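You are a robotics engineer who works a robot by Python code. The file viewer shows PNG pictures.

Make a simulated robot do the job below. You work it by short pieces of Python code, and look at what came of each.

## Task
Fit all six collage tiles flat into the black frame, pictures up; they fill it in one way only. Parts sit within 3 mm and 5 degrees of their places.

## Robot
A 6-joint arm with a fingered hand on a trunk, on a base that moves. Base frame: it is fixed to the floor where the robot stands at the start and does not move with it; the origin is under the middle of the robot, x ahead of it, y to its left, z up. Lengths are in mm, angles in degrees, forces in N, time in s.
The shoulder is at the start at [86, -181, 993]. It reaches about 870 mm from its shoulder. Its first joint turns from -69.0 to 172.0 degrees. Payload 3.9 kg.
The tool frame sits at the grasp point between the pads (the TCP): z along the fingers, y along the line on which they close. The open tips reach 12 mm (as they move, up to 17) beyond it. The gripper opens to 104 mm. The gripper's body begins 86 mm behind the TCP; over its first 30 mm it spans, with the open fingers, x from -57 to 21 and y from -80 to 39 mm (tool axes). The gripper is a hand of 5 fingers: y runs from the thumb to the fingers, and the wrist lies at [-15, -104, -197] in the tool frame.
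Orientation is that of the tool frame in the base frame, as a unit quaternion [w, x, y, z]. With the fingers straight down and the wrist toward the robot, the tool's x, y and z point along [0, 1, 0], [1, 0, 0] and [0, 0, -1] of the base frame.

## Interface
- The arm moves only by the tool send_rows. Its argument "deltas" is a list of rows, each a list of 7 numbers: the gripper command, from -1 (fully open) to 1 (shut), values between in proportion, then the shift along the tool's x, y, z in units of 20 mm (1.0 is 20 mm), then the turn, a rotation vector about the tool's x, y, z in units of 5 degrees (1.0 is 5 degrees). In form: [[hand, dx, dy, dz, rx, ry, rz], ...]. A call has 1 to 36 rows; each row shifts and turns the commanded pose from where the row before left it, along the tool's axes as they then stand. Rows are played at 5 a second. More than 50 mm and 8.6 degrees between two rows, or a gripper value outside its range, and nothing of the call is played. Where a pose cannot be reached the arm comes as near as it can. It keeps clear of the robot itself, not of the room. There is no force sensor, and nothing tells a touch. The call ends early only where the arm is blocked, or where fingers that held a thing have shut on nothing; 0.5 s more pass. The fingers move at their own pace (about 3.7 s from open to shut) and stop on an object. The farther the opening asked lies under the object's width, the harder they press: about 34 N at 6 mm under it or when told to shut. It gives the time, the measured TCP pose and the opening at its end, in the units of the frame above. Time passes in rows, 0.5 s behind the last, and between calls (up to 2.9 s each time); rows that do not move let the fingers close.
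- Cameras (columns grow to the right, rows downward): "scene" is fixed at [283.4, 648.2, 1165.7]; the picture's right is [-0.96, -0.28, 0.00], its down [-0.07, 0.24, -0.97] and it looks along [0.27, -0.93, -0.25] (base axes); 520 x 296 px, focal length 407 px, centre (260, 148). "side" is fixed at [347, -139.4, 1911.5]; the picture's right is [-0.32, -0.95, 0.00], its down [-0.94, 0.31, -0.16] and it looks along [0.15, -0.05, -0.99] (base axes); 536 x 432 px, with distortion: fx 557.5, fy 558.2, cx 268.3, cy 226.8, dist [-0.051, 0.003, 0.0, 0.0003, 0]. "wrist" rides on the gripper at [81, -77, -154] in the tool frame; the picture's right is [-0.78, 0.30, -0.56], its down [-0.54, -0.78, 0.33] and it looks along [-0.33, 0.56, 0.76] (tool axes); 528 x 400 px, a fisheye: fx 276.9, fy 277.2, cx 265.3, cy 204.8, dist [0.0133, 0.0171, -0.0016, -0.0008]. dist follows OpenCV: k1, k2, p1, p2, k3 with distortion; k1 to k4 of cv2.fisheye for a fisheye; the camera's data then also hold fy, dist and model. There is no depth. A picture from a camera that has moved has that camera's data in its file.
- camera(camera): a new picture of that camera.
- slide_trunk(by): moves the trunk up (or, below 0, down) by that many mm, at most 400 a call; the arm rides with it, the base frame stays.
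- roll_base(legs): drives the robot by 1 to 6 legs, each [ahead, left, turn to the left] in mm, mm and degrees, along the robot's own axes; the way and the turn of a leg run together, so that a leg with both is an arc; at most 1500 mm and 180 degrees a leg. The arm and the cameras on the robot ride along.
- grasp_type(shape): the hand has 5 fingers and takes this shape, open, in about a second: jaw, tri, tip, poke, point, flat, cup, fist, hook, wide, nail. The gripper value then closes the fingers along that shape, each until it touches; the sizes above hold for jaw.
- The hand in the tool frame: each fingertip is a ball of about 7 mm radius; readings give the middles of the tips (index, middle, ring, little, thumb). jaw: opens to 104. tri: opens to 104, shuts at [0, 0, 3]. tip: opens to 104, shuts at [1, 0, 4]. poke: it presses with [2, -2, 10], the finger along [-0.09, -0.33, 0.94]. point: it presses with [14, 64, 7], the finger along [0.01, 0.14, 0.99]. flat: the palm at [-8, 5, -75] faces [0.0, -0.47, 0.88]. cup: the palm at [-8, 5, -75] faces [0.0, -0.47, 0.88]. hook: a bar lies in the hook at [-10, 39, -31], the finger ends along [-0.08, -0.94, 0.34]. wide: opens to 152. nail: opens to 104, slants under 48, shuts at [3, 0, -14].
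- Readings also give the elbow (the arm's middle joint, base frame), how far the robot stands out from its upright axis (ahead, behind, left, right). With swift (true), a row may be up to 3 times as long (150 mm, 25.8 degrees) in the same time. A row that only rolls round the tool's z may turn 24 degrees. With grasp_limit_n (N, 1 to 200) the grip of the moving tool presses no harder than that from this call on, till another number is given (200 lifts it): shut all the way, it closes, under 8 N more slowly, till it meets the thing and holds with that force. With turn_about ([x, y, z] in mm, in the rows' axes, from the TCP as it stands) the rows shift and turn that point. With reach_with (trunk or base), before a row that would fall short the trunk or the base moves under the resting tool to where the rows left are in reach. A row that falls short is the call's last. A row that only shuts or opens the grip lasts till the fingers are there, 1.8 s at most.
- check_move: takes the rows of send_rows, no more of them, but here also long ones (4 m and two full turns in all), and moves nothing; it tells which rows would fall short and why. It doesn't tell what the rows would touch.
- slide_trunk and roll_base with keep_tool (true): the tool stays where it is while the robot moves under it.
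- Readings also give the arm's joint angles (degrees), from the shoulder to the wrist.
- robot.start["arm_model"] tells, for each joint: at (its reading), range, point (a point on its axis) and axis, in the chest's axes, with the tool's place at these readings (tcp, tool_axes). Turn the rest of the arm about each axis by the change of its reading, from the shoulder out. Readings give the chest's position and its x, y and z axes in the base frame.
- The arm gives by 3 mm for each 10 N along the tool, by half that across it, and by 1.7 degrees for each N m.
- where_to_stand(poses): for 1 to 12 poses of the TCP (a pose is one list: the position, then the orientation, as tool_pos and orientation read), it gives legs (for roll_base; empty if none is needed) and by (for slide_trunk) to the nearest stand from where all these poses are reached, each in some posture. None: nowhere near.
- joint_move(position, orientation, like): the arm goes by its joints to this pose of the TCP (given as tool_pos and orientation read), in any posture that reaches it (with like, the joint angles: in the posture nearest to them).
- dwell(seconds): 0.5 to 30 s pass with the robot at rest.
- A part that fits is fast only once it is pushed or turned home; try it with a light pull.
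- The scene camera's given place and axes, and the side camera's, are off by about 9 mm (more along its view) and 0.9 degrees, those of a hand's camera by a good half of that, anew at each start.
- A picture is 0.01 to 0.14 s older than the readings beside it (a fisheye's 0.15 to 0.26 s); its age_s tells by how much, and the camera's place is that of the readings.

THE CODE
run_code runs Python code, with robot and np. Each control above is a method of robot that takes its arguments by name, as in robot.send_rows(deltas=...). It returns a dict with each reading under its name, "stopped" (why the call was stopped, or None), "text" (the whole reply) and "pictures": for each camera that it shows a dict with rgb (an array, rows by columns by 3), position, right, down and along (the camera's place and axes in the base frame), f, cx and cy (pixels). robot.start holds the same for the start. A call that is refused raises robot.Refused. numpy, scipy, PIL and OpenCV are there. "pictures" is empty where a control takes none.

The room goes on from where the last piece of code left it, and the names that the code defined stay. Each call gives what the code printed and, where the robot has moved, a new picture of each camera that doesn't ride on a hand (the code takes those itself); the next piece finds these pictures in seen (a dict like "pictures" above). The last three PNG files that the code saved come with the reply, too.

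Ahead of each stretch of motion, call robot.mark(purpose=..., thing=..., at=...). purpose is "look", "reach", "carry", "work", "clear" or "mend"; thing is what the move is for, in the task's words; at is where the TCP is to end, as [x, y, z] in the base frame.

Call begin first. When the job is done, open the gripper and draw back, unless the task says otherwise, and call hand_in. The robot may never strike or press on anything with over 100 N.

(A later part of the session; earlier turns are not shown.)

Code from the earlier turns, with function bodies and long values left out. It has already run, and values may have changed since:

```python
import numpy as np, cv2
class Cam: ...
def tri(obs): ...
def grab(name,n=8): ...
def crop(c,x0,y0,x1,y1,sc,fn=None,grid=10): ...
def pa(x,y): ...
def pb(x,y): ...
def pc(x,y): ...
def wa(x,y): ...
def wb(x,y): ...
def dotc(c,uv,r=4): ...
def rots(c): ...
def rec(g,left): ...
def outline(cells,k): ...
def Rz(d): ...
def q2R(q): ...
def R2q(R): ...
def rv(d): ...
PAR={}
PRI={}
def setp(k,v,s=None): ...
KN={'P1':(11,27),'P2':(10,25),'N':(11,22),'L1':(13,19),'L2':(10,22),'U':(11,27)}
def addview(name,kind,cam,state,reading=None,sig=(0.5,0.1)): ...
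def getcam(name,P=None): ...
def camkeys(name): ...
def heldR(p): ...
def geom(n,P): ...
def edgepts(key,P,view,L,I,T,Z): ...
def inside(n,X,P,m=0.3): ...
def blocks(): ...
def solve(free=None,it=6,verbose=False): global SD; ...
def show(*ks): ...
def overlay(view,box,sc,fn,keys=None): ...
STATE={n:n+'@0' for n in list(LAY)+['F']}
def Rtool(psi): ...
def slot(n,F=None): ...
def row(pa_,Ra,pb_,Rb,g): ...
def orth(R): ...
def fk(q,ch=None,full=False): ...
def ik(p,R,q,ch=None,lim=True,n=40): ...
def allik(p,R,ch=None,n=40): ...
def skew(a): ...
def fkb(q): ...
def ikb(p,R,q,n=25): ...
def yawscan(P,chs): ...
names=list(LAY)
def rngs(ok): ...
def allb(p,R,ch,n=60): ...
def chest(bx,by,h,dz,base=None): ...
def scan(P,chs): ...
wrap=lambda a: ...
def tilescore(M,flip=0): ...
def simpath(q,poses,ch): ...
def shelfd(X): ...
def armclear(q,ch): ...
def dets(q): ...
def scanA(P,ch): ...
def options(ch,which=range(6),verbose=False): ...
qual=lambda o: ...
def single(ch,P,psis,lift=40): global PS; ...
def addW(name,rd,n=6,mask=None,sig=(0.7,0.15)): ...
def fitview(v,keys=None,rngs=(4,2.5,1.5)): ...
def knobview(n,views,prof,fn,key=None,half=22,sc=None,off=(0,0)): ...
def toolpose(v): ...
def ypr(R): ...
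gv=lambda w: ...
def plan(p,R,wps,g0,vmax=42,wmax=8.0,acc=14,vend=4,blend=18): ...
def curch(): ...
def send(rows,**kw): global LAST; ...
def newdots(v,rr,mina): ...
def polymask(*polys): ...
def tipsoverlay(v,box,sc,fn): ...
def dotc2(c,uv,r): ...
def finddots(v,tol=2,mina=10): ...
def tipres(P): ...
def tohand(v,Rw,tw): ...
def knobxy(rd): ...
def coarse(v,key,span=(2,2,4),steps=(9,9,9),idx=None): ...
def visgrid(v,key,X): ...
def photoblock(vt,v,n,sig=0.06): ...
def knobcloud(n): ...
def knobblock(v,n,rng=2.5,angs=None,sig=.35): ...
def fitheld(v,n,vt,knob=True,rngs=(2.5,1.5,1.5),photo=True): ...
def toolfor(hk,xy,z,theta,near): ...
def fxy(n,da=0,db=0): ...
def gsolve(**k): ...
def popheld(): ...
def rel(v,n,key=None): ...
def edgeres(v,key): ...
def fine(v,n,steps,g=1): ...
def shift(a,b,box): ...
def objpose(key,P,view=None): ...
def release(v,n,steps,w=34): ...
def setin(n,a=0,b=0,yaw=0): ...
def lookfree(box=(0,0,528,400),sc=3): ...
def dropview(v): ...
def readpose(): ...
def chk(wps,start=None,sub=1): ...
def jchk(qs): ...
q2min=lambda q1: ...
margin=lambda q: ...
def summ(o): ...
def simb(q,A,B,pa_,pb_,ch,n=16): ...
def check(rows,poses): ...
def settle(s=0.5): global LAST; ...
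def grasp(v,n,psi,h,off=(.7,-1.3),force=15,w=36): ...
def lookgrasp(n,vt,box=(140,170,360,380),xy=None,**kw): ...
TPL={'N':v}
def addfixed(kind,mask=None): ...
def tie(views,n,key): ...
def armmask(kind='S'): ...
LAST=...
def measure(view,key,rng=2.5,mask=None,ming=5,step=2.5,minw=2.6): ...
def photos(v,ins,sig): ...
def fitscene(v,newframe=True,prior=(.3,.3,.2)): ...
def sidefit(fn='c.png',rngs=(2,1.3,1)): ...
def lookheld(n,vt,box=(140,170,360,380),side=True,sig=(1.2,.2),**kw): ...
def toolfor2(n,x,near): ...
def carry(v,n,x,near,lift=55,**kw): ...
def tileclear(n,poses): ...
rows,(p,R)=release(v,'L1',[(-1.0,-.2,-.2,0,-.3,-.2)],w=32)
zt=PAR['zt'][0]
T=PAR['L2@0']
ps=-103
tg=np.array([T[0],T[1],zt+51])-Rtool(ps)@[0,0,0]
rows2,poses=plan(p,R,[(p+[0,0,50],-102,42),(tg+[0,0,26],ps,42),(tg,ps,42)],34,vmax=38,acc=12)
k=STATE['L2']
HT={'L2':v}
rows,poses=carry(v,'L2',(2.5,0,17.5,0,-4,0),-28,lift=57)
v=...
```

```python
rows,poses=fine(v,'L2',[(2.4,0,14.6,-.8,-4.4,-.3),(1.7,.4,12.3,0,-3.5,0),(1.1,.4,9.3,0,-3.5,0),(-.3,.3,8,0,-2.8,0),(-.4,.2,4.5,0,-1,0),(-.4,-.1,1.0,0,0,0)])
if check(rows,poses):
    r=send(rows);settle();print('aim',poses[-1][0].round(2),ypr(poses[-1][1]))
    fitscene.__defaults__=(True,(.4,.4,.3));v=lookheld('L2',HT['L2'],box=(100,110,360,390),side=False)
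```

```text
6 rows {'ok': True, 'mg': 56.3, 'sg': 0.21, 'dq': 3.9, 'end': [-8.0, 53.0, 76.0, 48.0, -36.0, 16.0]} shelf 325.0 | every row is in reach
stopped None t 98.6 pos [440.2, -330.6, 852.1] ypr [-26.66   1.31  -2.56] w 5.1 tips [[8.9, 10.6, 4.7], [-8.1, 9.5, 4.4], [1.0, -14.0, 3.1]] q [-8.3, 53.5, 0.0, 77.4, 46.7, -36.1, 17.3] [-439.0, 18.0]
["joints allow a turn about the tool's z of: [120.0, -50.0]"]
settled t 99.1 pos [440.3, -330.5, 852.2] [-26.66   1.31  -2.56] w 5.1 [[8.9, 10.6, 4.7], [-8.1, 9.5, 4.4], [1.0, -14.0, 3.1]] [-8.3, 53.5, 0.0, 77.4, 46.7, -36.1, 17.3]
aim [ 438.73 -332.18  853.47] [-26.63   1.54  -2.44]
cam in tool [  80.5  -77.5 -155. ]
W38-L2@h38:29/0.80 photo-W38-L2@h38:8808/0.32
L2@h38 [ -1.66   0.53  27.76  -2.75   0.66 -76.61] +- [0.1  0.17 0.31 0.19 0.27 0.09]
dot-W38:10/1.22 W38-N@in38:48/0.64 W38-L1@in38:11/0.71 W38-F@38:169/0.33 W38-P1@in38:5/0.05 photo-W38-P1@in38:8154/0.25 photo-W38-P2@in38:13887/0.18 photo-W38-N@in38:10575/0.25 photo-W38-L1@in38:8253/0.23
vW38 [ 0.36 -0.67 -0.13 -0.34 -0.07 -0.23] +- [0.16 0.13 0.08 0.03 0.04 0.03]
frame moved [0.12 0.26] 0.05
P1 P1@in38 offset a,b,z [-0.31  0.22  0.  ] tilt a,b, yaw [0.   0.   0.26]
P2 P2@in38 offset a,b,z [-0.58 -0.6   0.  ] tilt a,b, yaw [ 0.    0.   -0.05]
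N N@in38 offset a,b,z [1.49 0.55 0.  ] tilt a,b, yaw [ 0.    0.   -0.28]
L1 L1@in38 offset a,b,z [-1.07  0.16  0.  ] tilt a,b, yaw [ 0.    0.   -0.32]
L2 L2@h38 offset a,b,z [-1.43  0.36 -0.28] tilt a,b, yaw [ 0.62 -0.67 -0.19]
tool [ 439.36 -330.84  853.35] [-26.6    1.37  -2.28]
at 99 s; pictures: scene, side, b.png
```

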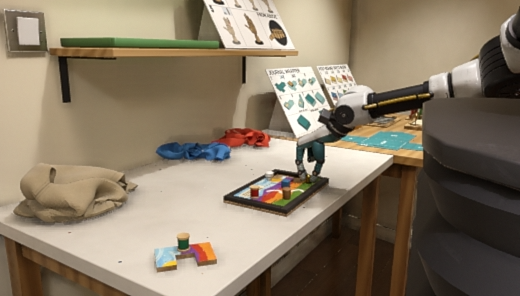

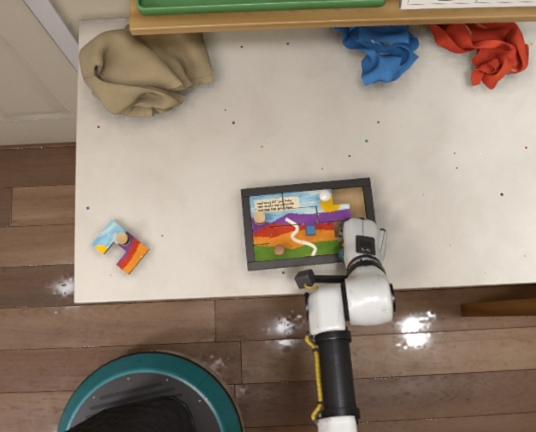

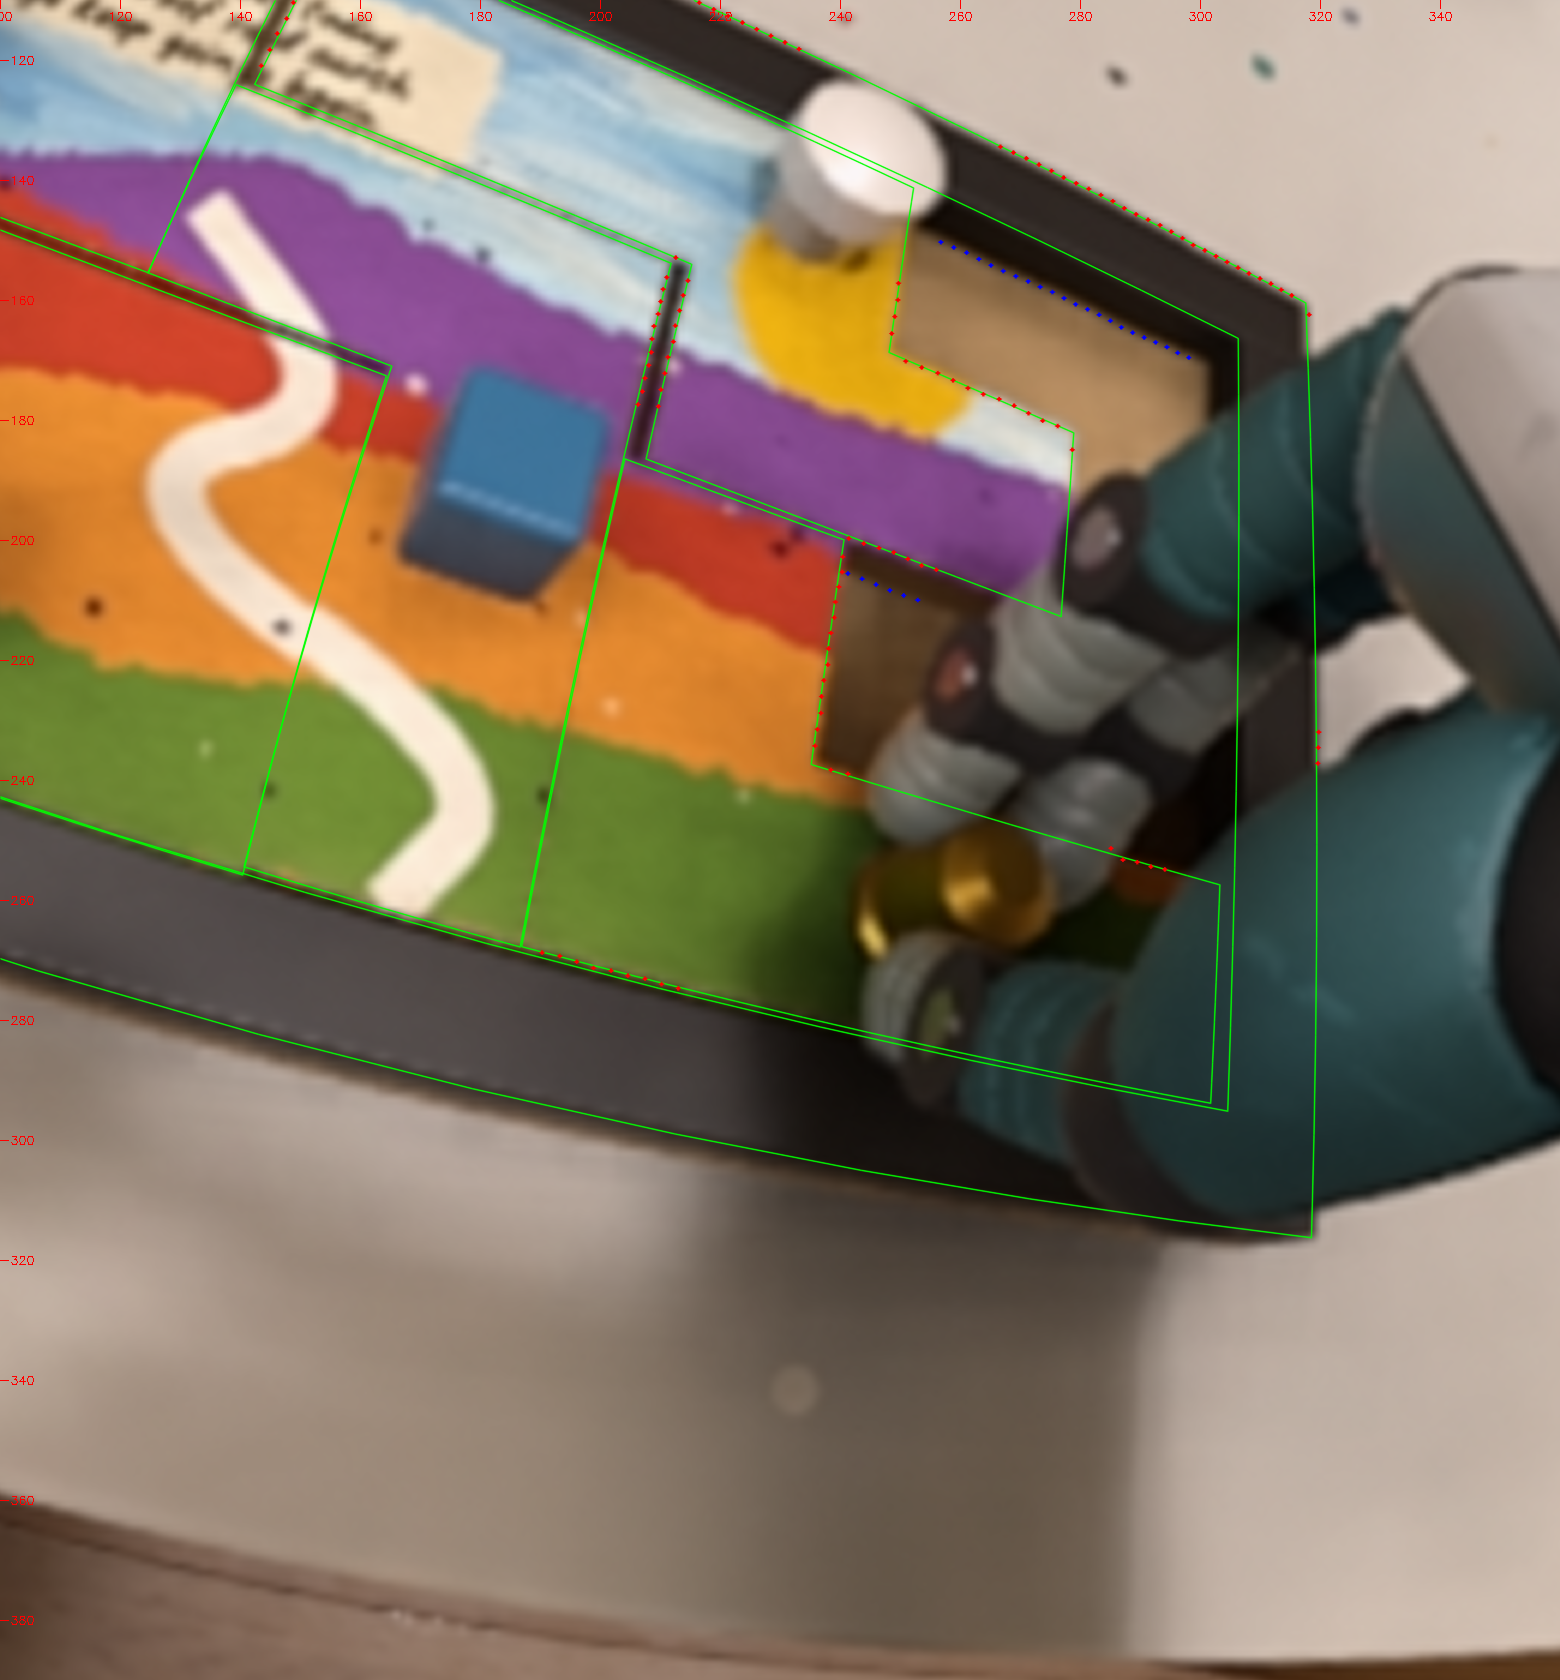

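```python
rows,(p,R)=release(v,'L2',[(-.9,-.5,-.9,.3,-.3,-.1)],w=30)
zt=PAR['zt'][0];T=PAR['U@0'];ps=7;tg=np.array([T[0],T[1],zt+56])
rows2,poses=plan(p,R,[(p+[0,0,50],-27,42),(tg+[0,0,26],ps,42),(tg,ps,42)],32,vmax=42,acc=12)
print([(x[0][2]-zt).round().item() for x in poses])
if check(rows+rows2,poses):
    robot.mark(purpose='carry',thing='collage tile with the thimble',at=p.tolist());r=send(rows)
    if not r['stopped']:
        robot.mark(purpose='reach',thing='collage tile with the green spool',at=(tg-[0,0,30]).tolist());r=send(rows2);settle()
        setin('L2',-.7,-.4);v=lookfree();print('aim',tg);edgeres(v,'U@0');sidefit();print((knobblock(v,'U')[1](PAR)*.35).round(1))
```

```text
[33.0, 42.0, 63.0, 83.0, 83.0, 83.0, 83.0, 83.0, 82.0, 82.0, 82.0, 82.0, 82.0, 81.0, 65.0, 56.0]
17 rows {'ok': True, 'mg': 16.7, 'sg': 0.2, 'dq': 7.4, 'end': [11.0, -2.0, 97.0, 5.0, -71.0, -12.0]} shelf 292.0 | every row is in reach
stopped None t 100.8 pos [439.8, -332.2, 852.1] ypr [-26.24   1.69  -2.72] w 31.6 tips [[9.4, 21.5, 4.3], [-8.8, 23.2, 4.3], [0.0, -23.1, 2.7]] q [-8.0, 53.6, 0.0, 77.0, 48.1, -36.1, 16.1] [-439.0, 18.0]
["joints allow a turn about the tool's z of: [120.0, -50.0]"]
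stopped None t 104.3 pos [582.8, 69.8, 878.3] ypr [ 6.97 -0.06 -0.41] w 40.7 tips [[9.3, 28.3, 4.1], [-8.7, 27.8, 4.1], [-0.1, -27.4, 3.2]] q [10.5, -2.1, 0.0, 97.7, 5.5, -71.5, -12.4] [-439.0, 18.0]
["joints allow a turn about the tool's z of: [20.0, -130.0]"]
settled t 104.8 pos [582.7, 70.3, 878.5] [ 6.97  0.02 -0.32] w 40.7 [[9.3, 28.3, 4.1], [-8.7, 27.8, 4.1], [-0.1, -27.4, 3.2]] [10.5, -2.2, 0.0, 97.8, 5.5, -71.5, -12.4]
cam in tool [  80.3  -77.6 -153.6]
dot-W39:6/0.57 W39-U@0:148/0.42
vW39 [-1.26 -0.41  0.33  0.08  0.08 -0.16] +- [0.45 0.44 0.16 0.09 0.1  0.09]
tool [582.73  70.32 877.45] [ 7.06 -0.06 -0.45]
aim [583.72152183  70.21341531 875.80809329]
W39 U@0 00t:27/0.01 01t:11/-0.00 02t:25/-0.09 03b:13/0.12 03t:13/0.07 05b:13/-0.10 05t:8/0.09 06t:13/0.03 07b:14/-0.09 07t:11/-0.00
side: frame moved [-0.22 -0.46] -0.14 [ 500.3  -281.41 -103.18]
   sd [0.05 0.08 0.12] P1 P1@in40 offset a,b,z [-0.61  0.8   0.  ] tilt a,b, yaw [0.   0.   0.13]
   sd [0.05 0.05 0.08] P2 P2@in40 offset a,b,z [-0.33 -0.55  0.  ] tilt a,b, yaw [ 0.   0.  -0.8]
   sd [0.04 0.07 0.09] N N@in40 offset a,b,z [0.95 0.36 0.  ] tilt a,b, yaw [0.   0.   0.03]
   sd [0.05 0.05 0.06] L1 L1@in40 offset a,b,z [0.1 0.5 0. ] tilt a,b, yaw [0.   0.   0.98]
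   sd [0.05 0.09 0.09] L2 L2@in40 offset a,b,z [-0.82 -0.41  0.  ] tilt a,b, yaw [0.  0.  0.4]
[ 0.3  0.2  0.3  0.2  0.5  0.2  0.3 -0.3  0.1  0.3  0.   0.1  0.3  0.   0.  -0.1  0.2  0.1  0.1  0.   0.  -0.1 -0.2 -0.2]
at 105 s; pictures: scene, side, a.png, c.png
```

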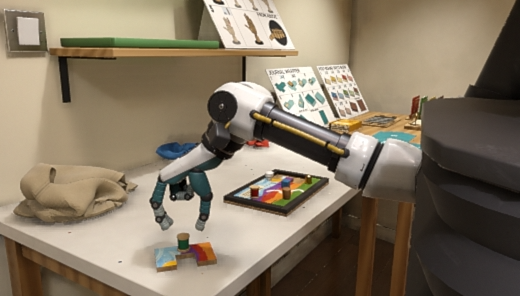

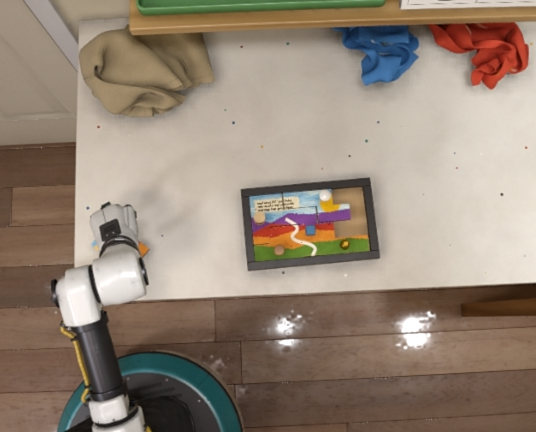

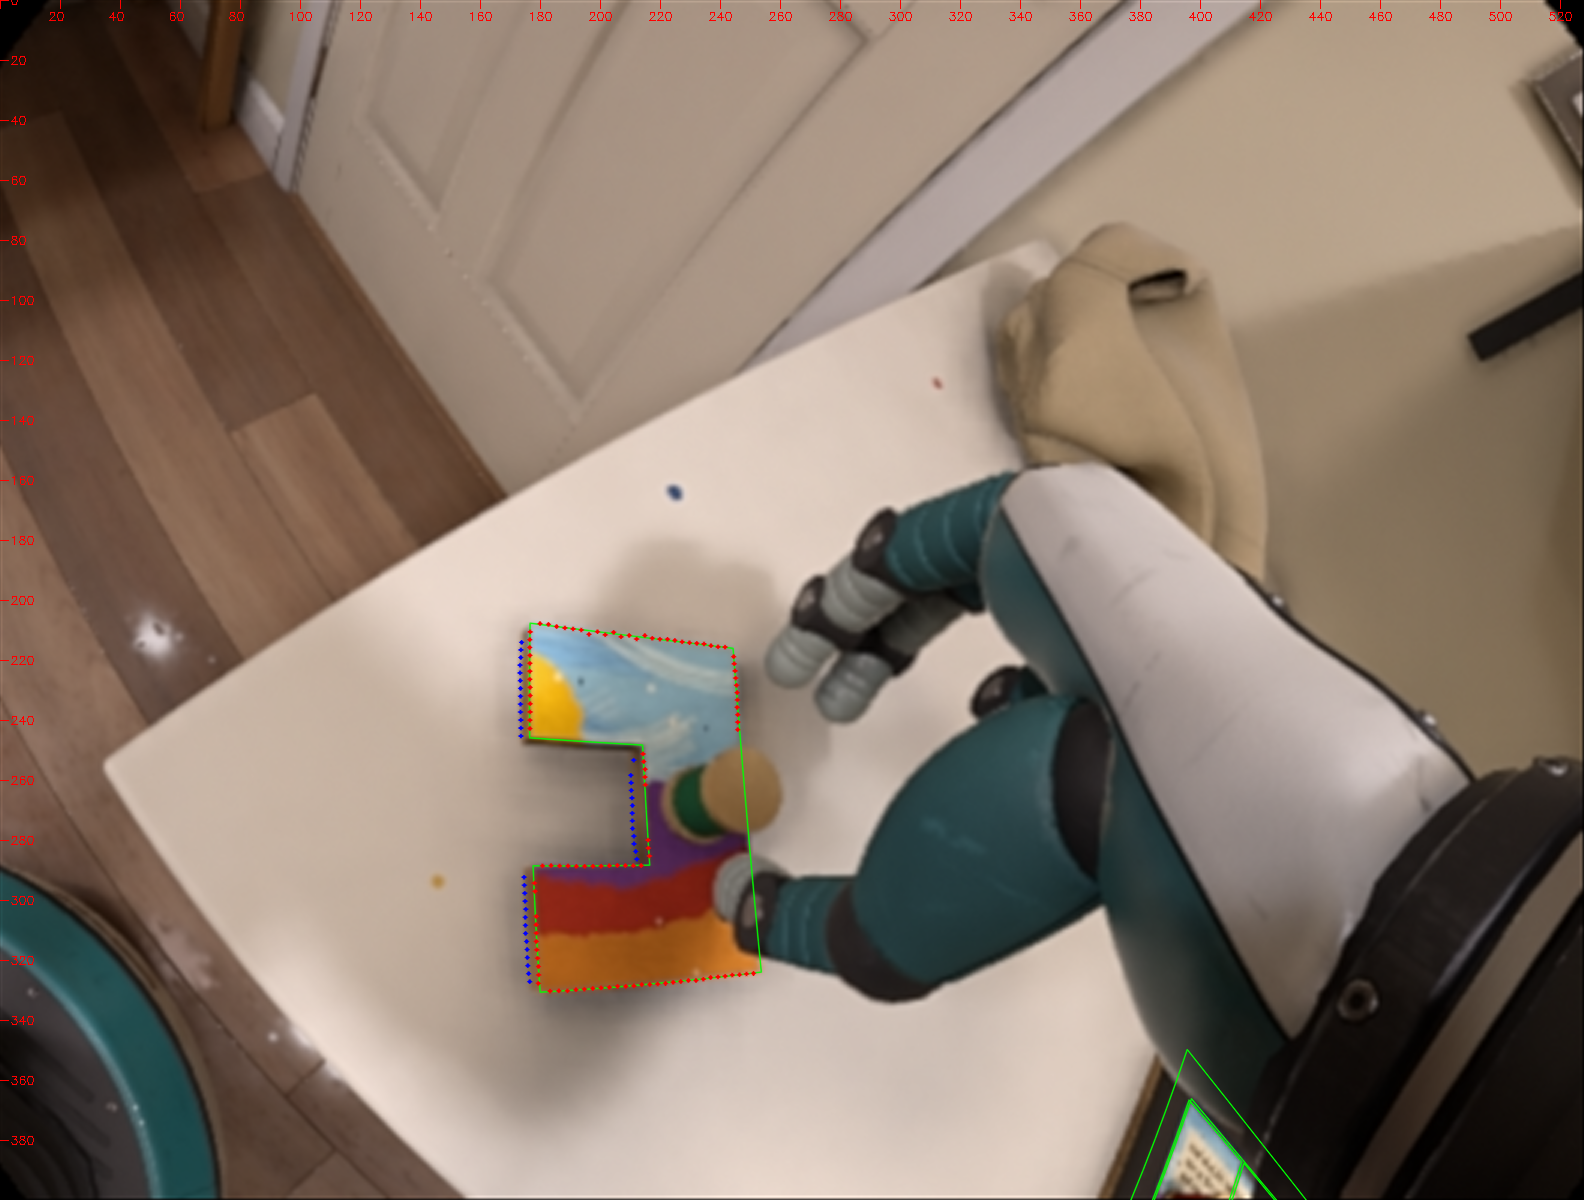

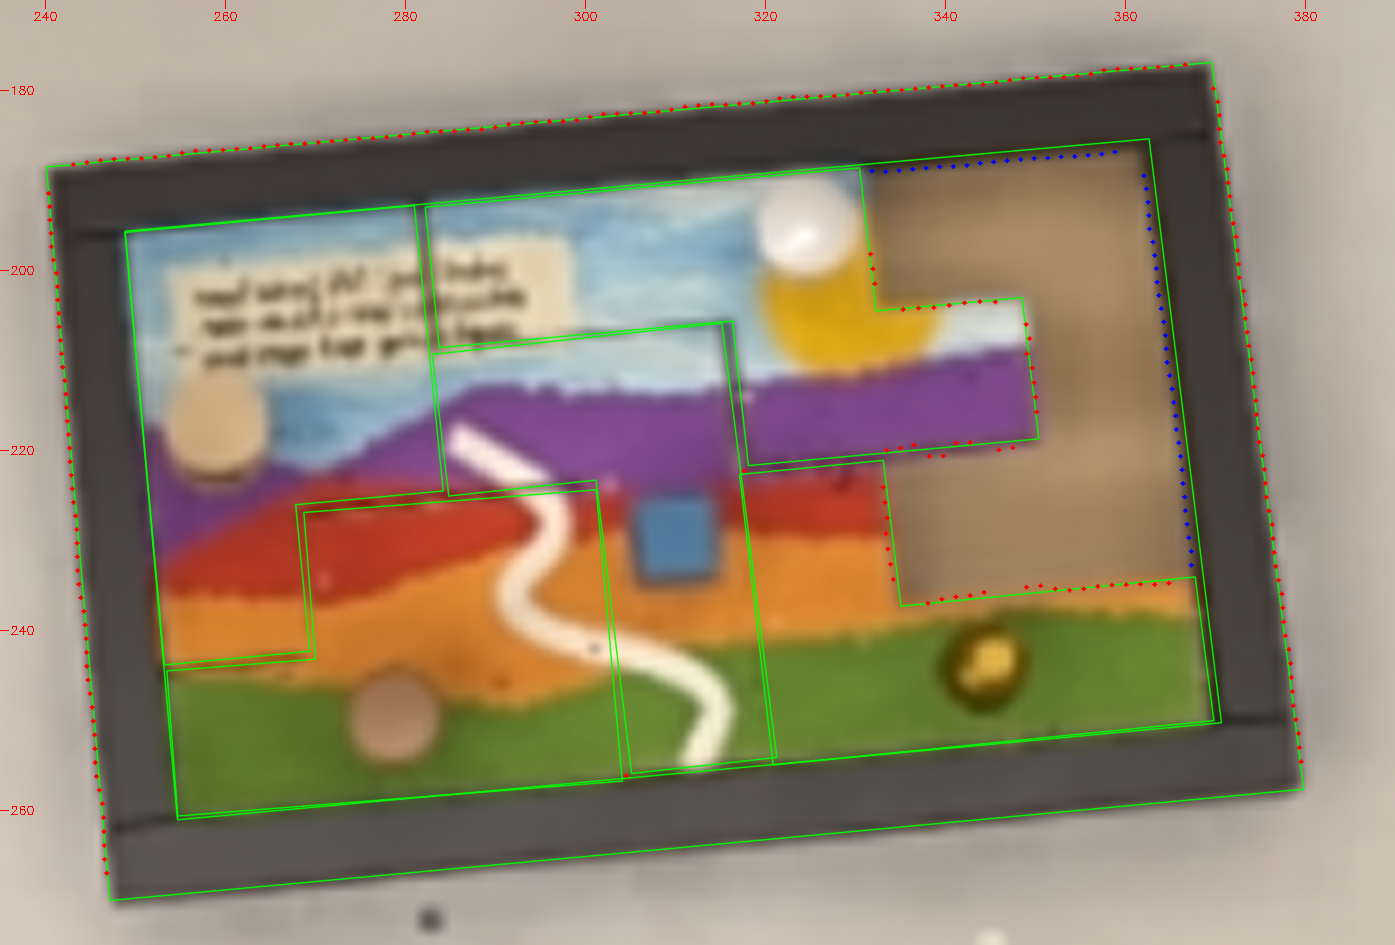

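```python
for n in('P1','P2','L1'): PAR[STATE[n]]=PAR[n+'@in38'].copy()
TPL['U']=v
robot.mark(purpose='reach',thing='collage tile with the green spool',at=[583.7,70.2,845])
grasp(v,'U',7,25.5,off=(0,0),force=8,w=34);v=lookgrasp('U',TPL['U']);edgeres(v,STATE['U'])
```

```text
4 rows {'ok': True, 'mg': 18.1, 'sg': 0.45, 'dq': 1.8, 'end': [10.0, -2.0, 92.0, 6.0, -66.0, -13.0]} shelf 297.0 | every row is in reach
stopped None t 107.9 pos [584.8, 70.1, 845.2] ypr [ 7.06  0.09 -0.08] w 11.9 tips [[9.3, 12.1, 4.2], [-8.8, 10.7, 4.8], [0.2, -14.4, 2.7]] q [10.1, -2.0, 0.0, 92.1, 5.9, -65.9, -13.0] [-439.0, 18.0]
["joints allow a turn about the tool's z of: [20.0, -110.0]"]
aim [583.7  70.2 845.3]
cam in tool [  80.7  -78.2 -153. ]
dot-W41:6/0.19
vW41 [-0.   -0.74  0.16  0.07 -0.15  0.01] +- [0.47 0.65 0.35 0.14 0.12 0.13]
before closing [ -0.01  -0.56  24.26  -0.16   0.05 -63.3 ] tips (array([1.12441905, 0.09501082]), np.float64(14.524458307807677))
[-1.5  0.5  0.   0.   0.   0. ]
W41-U@h41:197/0.44 photo-W41-U@h41:11781/0.12 knob-W41-U@h41:24/0.88
U@h41 [ -0.38   0.34  24.16   0.17   0.1  -63.57] +- [0.05 0.05 0.1  0.14 0.13 0.05]
tool [584.26  70.22 844.07] [ 7.12  0.16 -0.03]
W41 U@h41 00t:31/-0.00 01t:1/-0.18 02t:24/-0.08 03b:15/-0.07 03t:15/-0.42 04b:15/0.12 04t:15/0.17 05b:16/-0.10 05t:16/-0.01 06t:15/0.02 07b:17/-0.18 07t:17/0.11
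at 108 s; pictures: scene, side, b.png
```

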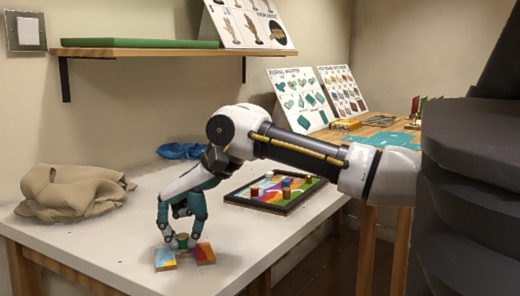

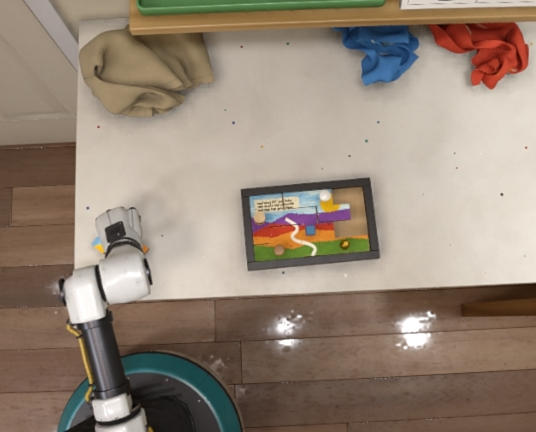

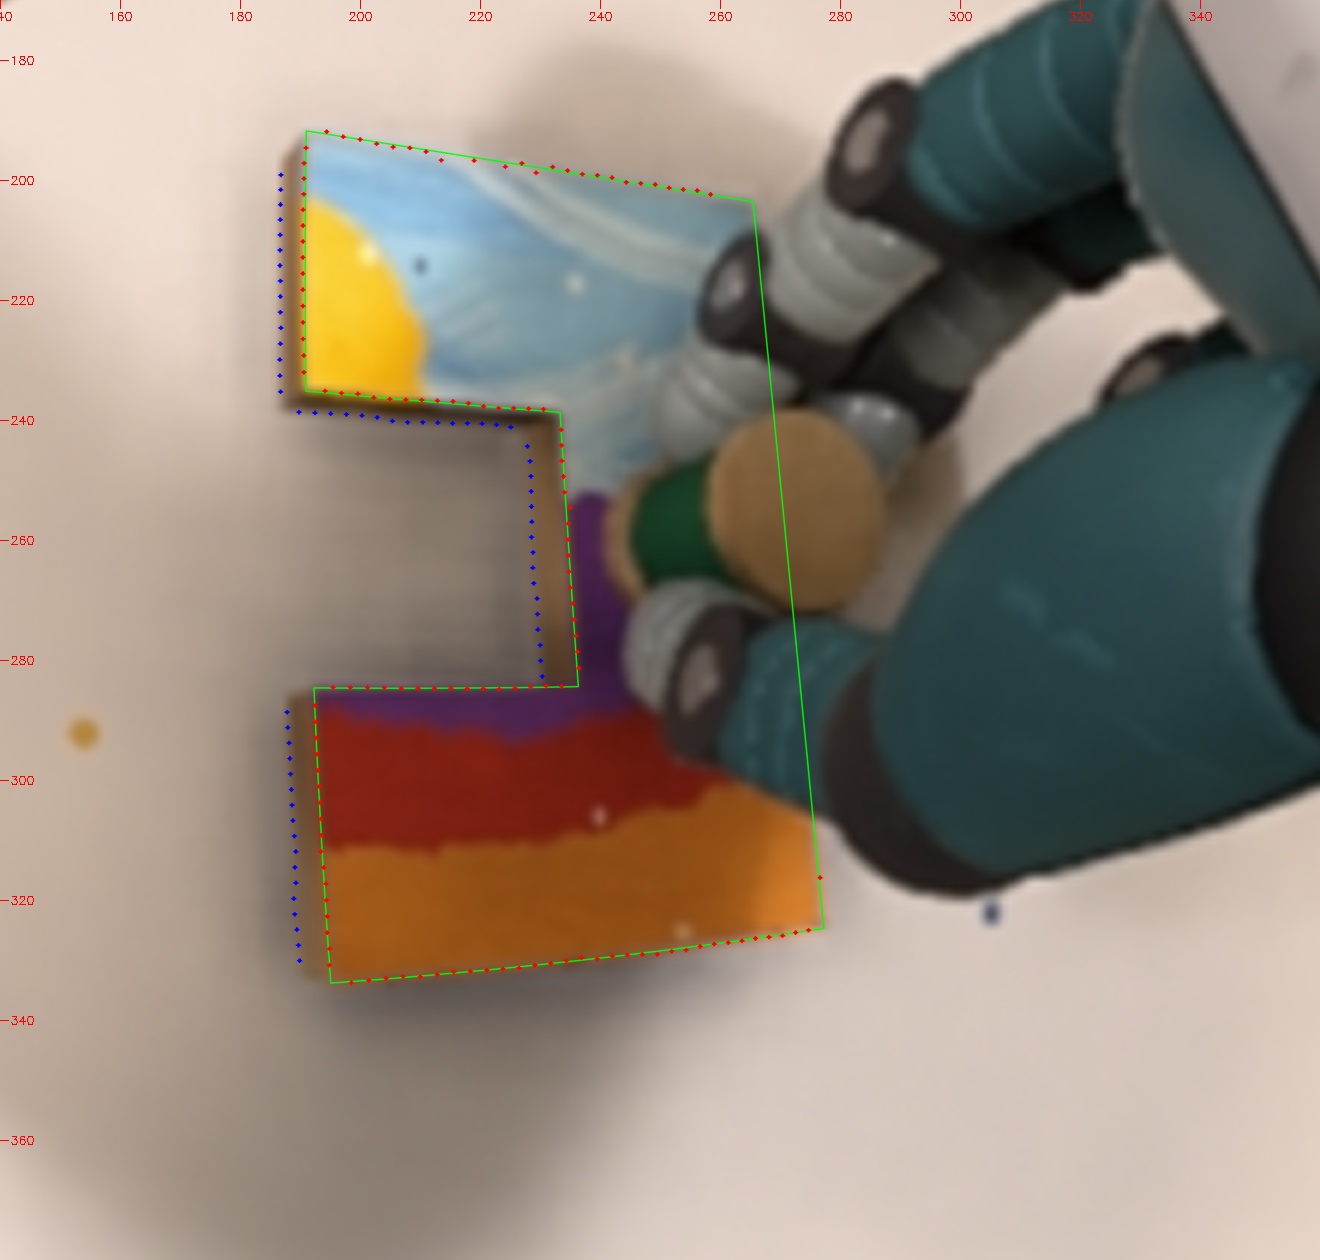

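```python
print(v,STATE,TPL)
rows,poses=carry(v,'U',(2.3,0.27,18.5,0,-4,0),-40,lift=57)
print(len(rows)); print(check(rows,poses)); print(tileclear('U',poses))
print(np.round(rows,2))
```

```text
W41 {'P1': 'P1@in40', 'P2': 'P2@in40', 'N': 'N@in40', 'L1': 'L1@in40', 'L2': 'L2@in40', 'U': 'U@h41', 'F': 'F@40'} {'N': 'W13', 'P2': 'W19', 'P1': 'W4', 'L1': 'W27', 'L2': 'W34', 'U': 'W39'}
to [ 494.1 -378.5  868.4] -39.6 [-4.1  0.9 -0. ]
18
18 rows {'ok': True, 'mg': 18.4, 'sg': 0.23, 'dq': 6.7, 'end': [17.0, 42.0, 56.0, 25.0, -45.0, 18.0]} shelf 237.0 | every row is in reach
True
{'P1': 14, 'P2': 17, 'N': 6, 'L1': 21, 'L2': 9}
[[ 1.    0.    0.   -0.42  0.   -0.   -0.  ]
 [ 1.    0.    0.   -0.87  0.   -0.01 -0.  ]
 [ 1.   -0.15 -0.05 -1.29  0.01 -0.02  0.07]
 [ 1.   -1.57 -0.51 -0.28  0.02 -0.06  0.68]
 [ 1.   -1.74 -0.46  0.01  0.02 -0.06  0.74]
 [ 1.   -1.77 -0.35  0.02  0.01 -0.07  0.74]
 [ 1.   -1.79 -0.23  0.03  0.01 -0.07  0.74]
 [ 1.   -1.8  -0.12  0.04  0.   -0.07  0.74]
 [ 1.   -1.8  -0.    0.05 -0.   -0.07  0.74]
 [ 1.   -1.8   0.11  0.06 -0.   -0.07  0.74]
 [ 1.   -1.79  0.23  0.07 -0.01 -0.07  0.74]
 [ 1.   -1.77  0.34  0.08 -0.01 -0.06  0.74]
 [ 1.   -1.74  0.46  0.09 -0.02 -0.06  0.74]
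 [ 1.   -1.71  0.57  0.1  -0.02 -0.06  0.74]
 [ 1.   -1.6   0.65  0.11 -0.02 -0.06  0.71]
 [ 1.   -1.05  0.5   0.44 -0.02 -0.04  0.49]
 [ 1.   -0.04  0.02  0.86 -0.   -0.    0.05]
 [ 1.    0.03 -0.01  0.41 -0.   -0.    0.  ]]
at 108 s; pictures: scene, side
```

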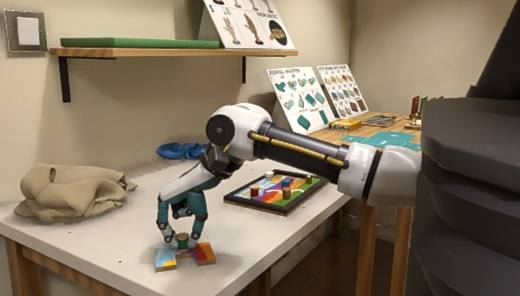

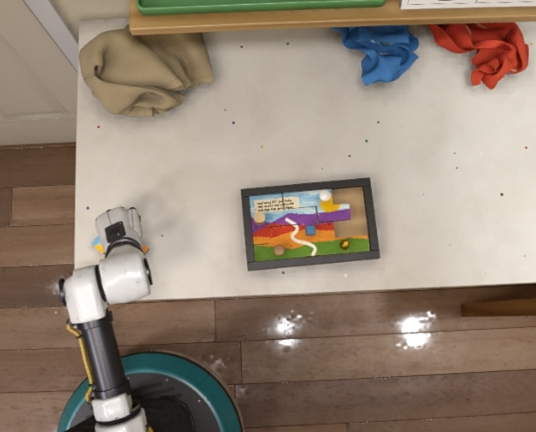

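```python
pe,Re=poses[-1]
tips=np.array(LAST['fingertips']);print(tips)
p0,R0=readpose();tt=(tips-p0)@R0 if np.abs(tips).max()>300 else tips;print(tt.round(1))
for m,k in STATE.items():
    if m in('F','U'):continue
    _,t=objpose(k,PAR);X=tt@Re.T+pe-t;print(m,KN[m],np.hypot(X[:,0],X[:,1]).round())
if check(rows,poses) and min(tileclear('U',poses).values())>=5:
    robot.mark(purpose='carry',thing='collage tile with the green spool',at=[float(a) for a in pe])
    send(rows,grasp_limit_n=6);settle()
    v=lookheld('U',TPL['U'],box=(100,110,360,390),side=False,rngs=(4,2.5,1.5,1.5))
```

```text
[[  9.3  12.1   4.2]
 [ -8.8  10.7   4.8]
 [-25.1  -6.9 -61.4]
 [-35.7  -8.3 -67.1]
 [  0.2 -14.4   2.7]]
[[  9.3  12.1   4.2]
 [ -8.8  10.7   4.8]
 [-25.1  -6.9 -61.4]
 [-35.7  -8.3 -67.1]
 [  0.2 -14.4   2.7]]
P1 (11, 26) [190. 205. 208. 217. 186.]
P2 (10, 23.6) [176. 187. 181. 188. 162.]
N (11.5, 22) [ 63.  81.  92. 103.  72.]
L1 (10.5, 18) [105. 116. 113. 120.  92.]
L2 (8.5, 22) [85. 84. 67. 70. 58.]
18 rows {'ok': True, 'mg': 18.4, 'sg': 0.23, 'dq': 6.7, 'end': [17.0, 42.0, 56.0, 25.0, -45.0, 18.0]} shelf 237.0 | every row is in reach
stopped None t 112.1 pos [494.9, -381.4, 868.8] ypr [-39.79  -4.29   0.78] w 10.6 tips [[9.3, 12.1, 4.2], [-8.8, 10.7, 4.8], [0.2, -14.4, 2.7]] q [15.9, 42.7, 0.0, 58.9, 24.4, -45.8, 20.4] [-439.0, 18.0]
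["joints allow a turn about the tool's z of: [70.0, -40.0]"]
settled t 112.6 pos [494.8, -381.3, 868.8] [-39.79  -4.24   0.67] w 10.6 [[9.3, 12.1, 4.2], [-8.8, 10.7, 4.8], [0.2, -14.4, 2.7]] [15.8, 42.7, 0.0, 58.9, 24.4, -45.8, 20.5]
cam in tool [  82.2  -77.5 -154. ]
W42-U@h42:175/0.49 photo-W42-U@h42:11910/0.16 knob-W42-U@h42:24/1.47
U@h42 [ -0.59  -0.55  24.53  -0.06   1.43 -62.69] +- [0.05 0.05 0.1  0.14 0.12 0.05]
dot-W42:8/1.52 W42-P2@in42:29/0.31 W42-N@in42:55/0.54 W42-L1@in42:19/0.67 W42-L2@in42:22/0.67 W42-F@42:151/0.25 photo-W42-P1@in42:1014/0.44 photo-W42-P2@in42:10581/0.35 photo-W42-N@in42:11337/0.37 photo-W42-L1@in42:9732/0.25 photo-W42-L2@in42:10935/0.35
vW42 [ 0.41  0.4  -0.49  0.08 -0.15  0.09] +- [0.15 0.17 0.11 0.04 0.04 0.03]
frame moved [0.2  0.15] 0.04
P1 P1@in42 offset a,b,z [-0.72  0.11  0.  ] tilt a,b, yaw [0.   0.   0.01]
P2 P2@in42 offset a,b,z [-0.5  -1.05  0.  ] tilt a,b, yaw [0. 0. 0.]
N N@in42 offset a,b,z [1.36 0.27 0.  ] tilt a,b, yaw [ 0.    0.   -0.19]
L1 L1@in42 offset a,b,z [-1.22 -0.02  0.  ] tilt a,b, yaw [ 0.    0.   -0.28]
L2 L2@in42 offset a,b,z [-1.73 -0.84  0.  ] tilt a,b, yaw [0.   0.   0.09]
U U@h42 offset a,b,z [ 2.97 -0.34 18.35] tilt a,b, yaw [-1.22 -3.53  0.75]
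tool [ 494.3  -379.7   868.63] [-39.66  -4.04   0.83]
at 113 s; pictures: scene, side, b.png
```

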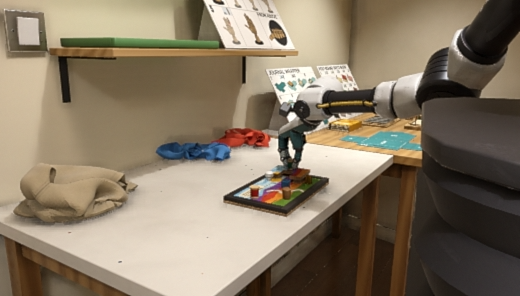

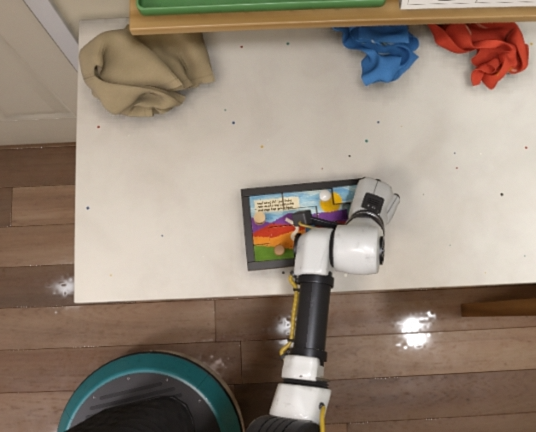

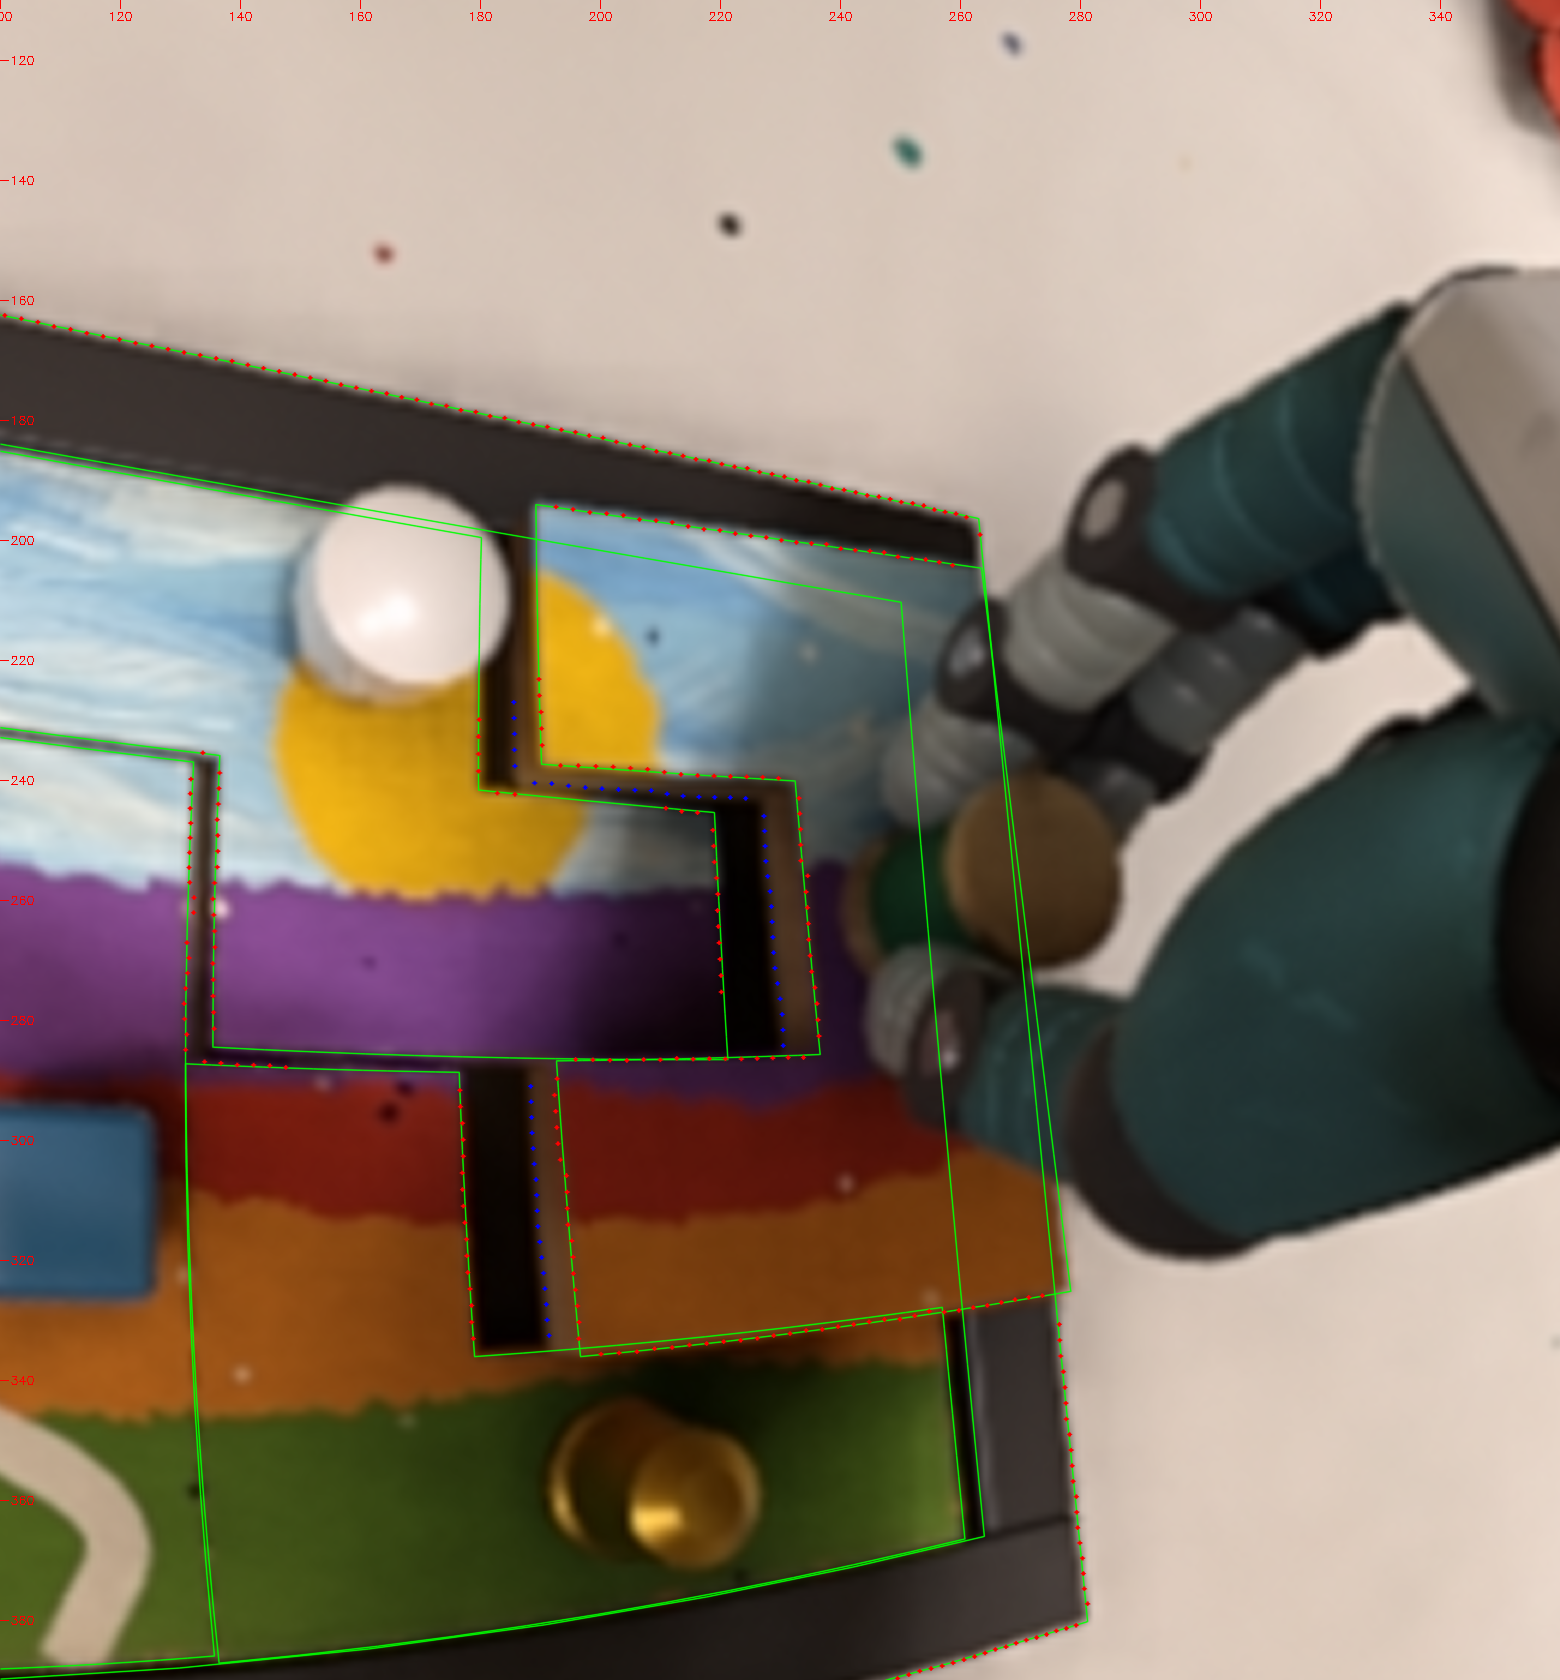

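```python
rows,poses=fine(v,'U',[(2.6,0.12,16.8,0,-5,0),(2.5,0.12,15.0,0,-5.5,0)])
print(np.round(rows,3), geom('U',PAR)[0][0].round(1))
if check(rows,poses):
    robot.mark(purpose='carry',thing='collage tile with the green spool',at=[float(a) for a in poses[-1][0]])
    send(rows);settle()
    v=lookheld('U',TPL['U'],box=(100,160,320,390),side=False,rngs=(2.5,1.5,1.5))
```

```text
[[ 1.     0.048 -0.027  0.076 -0.345 -0.156  0.155]
 [ 1.     0.021 -0.013  0.089 -0.046 -0.089 -0.002]] [[-47.6 -47.6]
 [ 15.7 -47.6]
 [ 15.7  47.6]
 [-47.6  47.6]
 [-47.6  16.3]
 [-15.7  16.3]
 [-15.7 -16.3]
 [-47.6 -16.3]]
2 rows {'ok': True, 'mg': 56.8, 'sg': 0.24, 'dq': 3.4, 'end': [15.0, 42.0, 59.0, 21.0, -43.0, 23.0]} shelf 245.0 | every row is in reach
stopped None t 113.3 pos [496.6, -377.9, 864.9] ypr [-40.26  -6.4    0.45] w 10.6 tips [[9.3, 12.1, 4.2], [-8.8, 10.7, 4.8], [0.2, -14.4, 2.7]] q [14.6, 41.7, 0.0, 59.6, 20.3, -44.0, 23.5] [-439.0, 18.0]
["joints allow a turn about the tool's z of: [70.0, -40.0]"]
settled t 113.8 pos [496.4, -377.8, 864.7] [-40.26  -6.35   0.34] w 10.6 [[9.3, 12.1, 4.2], [-8.8, 10.7, 4.8], [0.2, -14.4, 2.7]] [14.6, 41.7, 0.0, 59.7, 20.3, -44.0, 23.5]
cam in tool [  79.9  -77.6 -155. ]
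W43-U@h43:168/0.47 photo-W43-U@h43:11670/0.16 knob-W43-U@h43:24/1.28
U@h43 [ -0.57  -0.55  24.54   0.05   1.42 -62.7 ] +- [0.05 0.05 0.1  0.15 0.13 0.05]
dot-W43:10/0.52 W43-P2@in43:30/0.37 W43-N@in43:54/0.32 W43-L1@in43:20/1.97 W43-L2@in43:26/0.67 W43-F@43:150/0.26 photo-W43-P1@in43:774/0.47 photo-W43-P2@in43:10362/0.40 photo-W43-N@in43:11334/0.39 photo-W43-L1@in43:9714/0.26 photo-W43-L2@in43:10773/0.38
vW43 [ 0.21  0.56  0.15 -0.09 -0.1   0.03] +- [0.14 0.17 0.1  0.03 0.03 0.03]
frame moved [ 0.12 -0.07] -0.04
P1 P1@in43 offset a,b,z [-0.99 -0.09  0.  ] tilt a,b, yaw [0.   0.   0.21]
P2 P2@in43 offset a,b,z [-0.72 -1.14  0.  ] tilt a,b, yaw [0.   0.   0.07]
N N@in43 offset a,b,z [1.11 0.26 0.  ] tilt a,b, yaw [ 0.    0.   -0.19]
L1 L1@in43 offset a,b,z [-1.45 -0.09  0.  ] tilt a,b, yaw [ 0.    0.   -0.29]
L2 L2@in43 offset a,b,z [-1.93 -0.89  0.  ] tilt a,b, yaw [0.   0.   0.09]
U U@h43 offset a,b,z [ 2.02  0.21 14.92] tilt a,b, yaw [-0.16 -5.41  0.21]
tool [ 494.67 -378.1   865.14] [-40.21  -6.19   0.33]
at 114 s; pictures: scene, side, b.png
```

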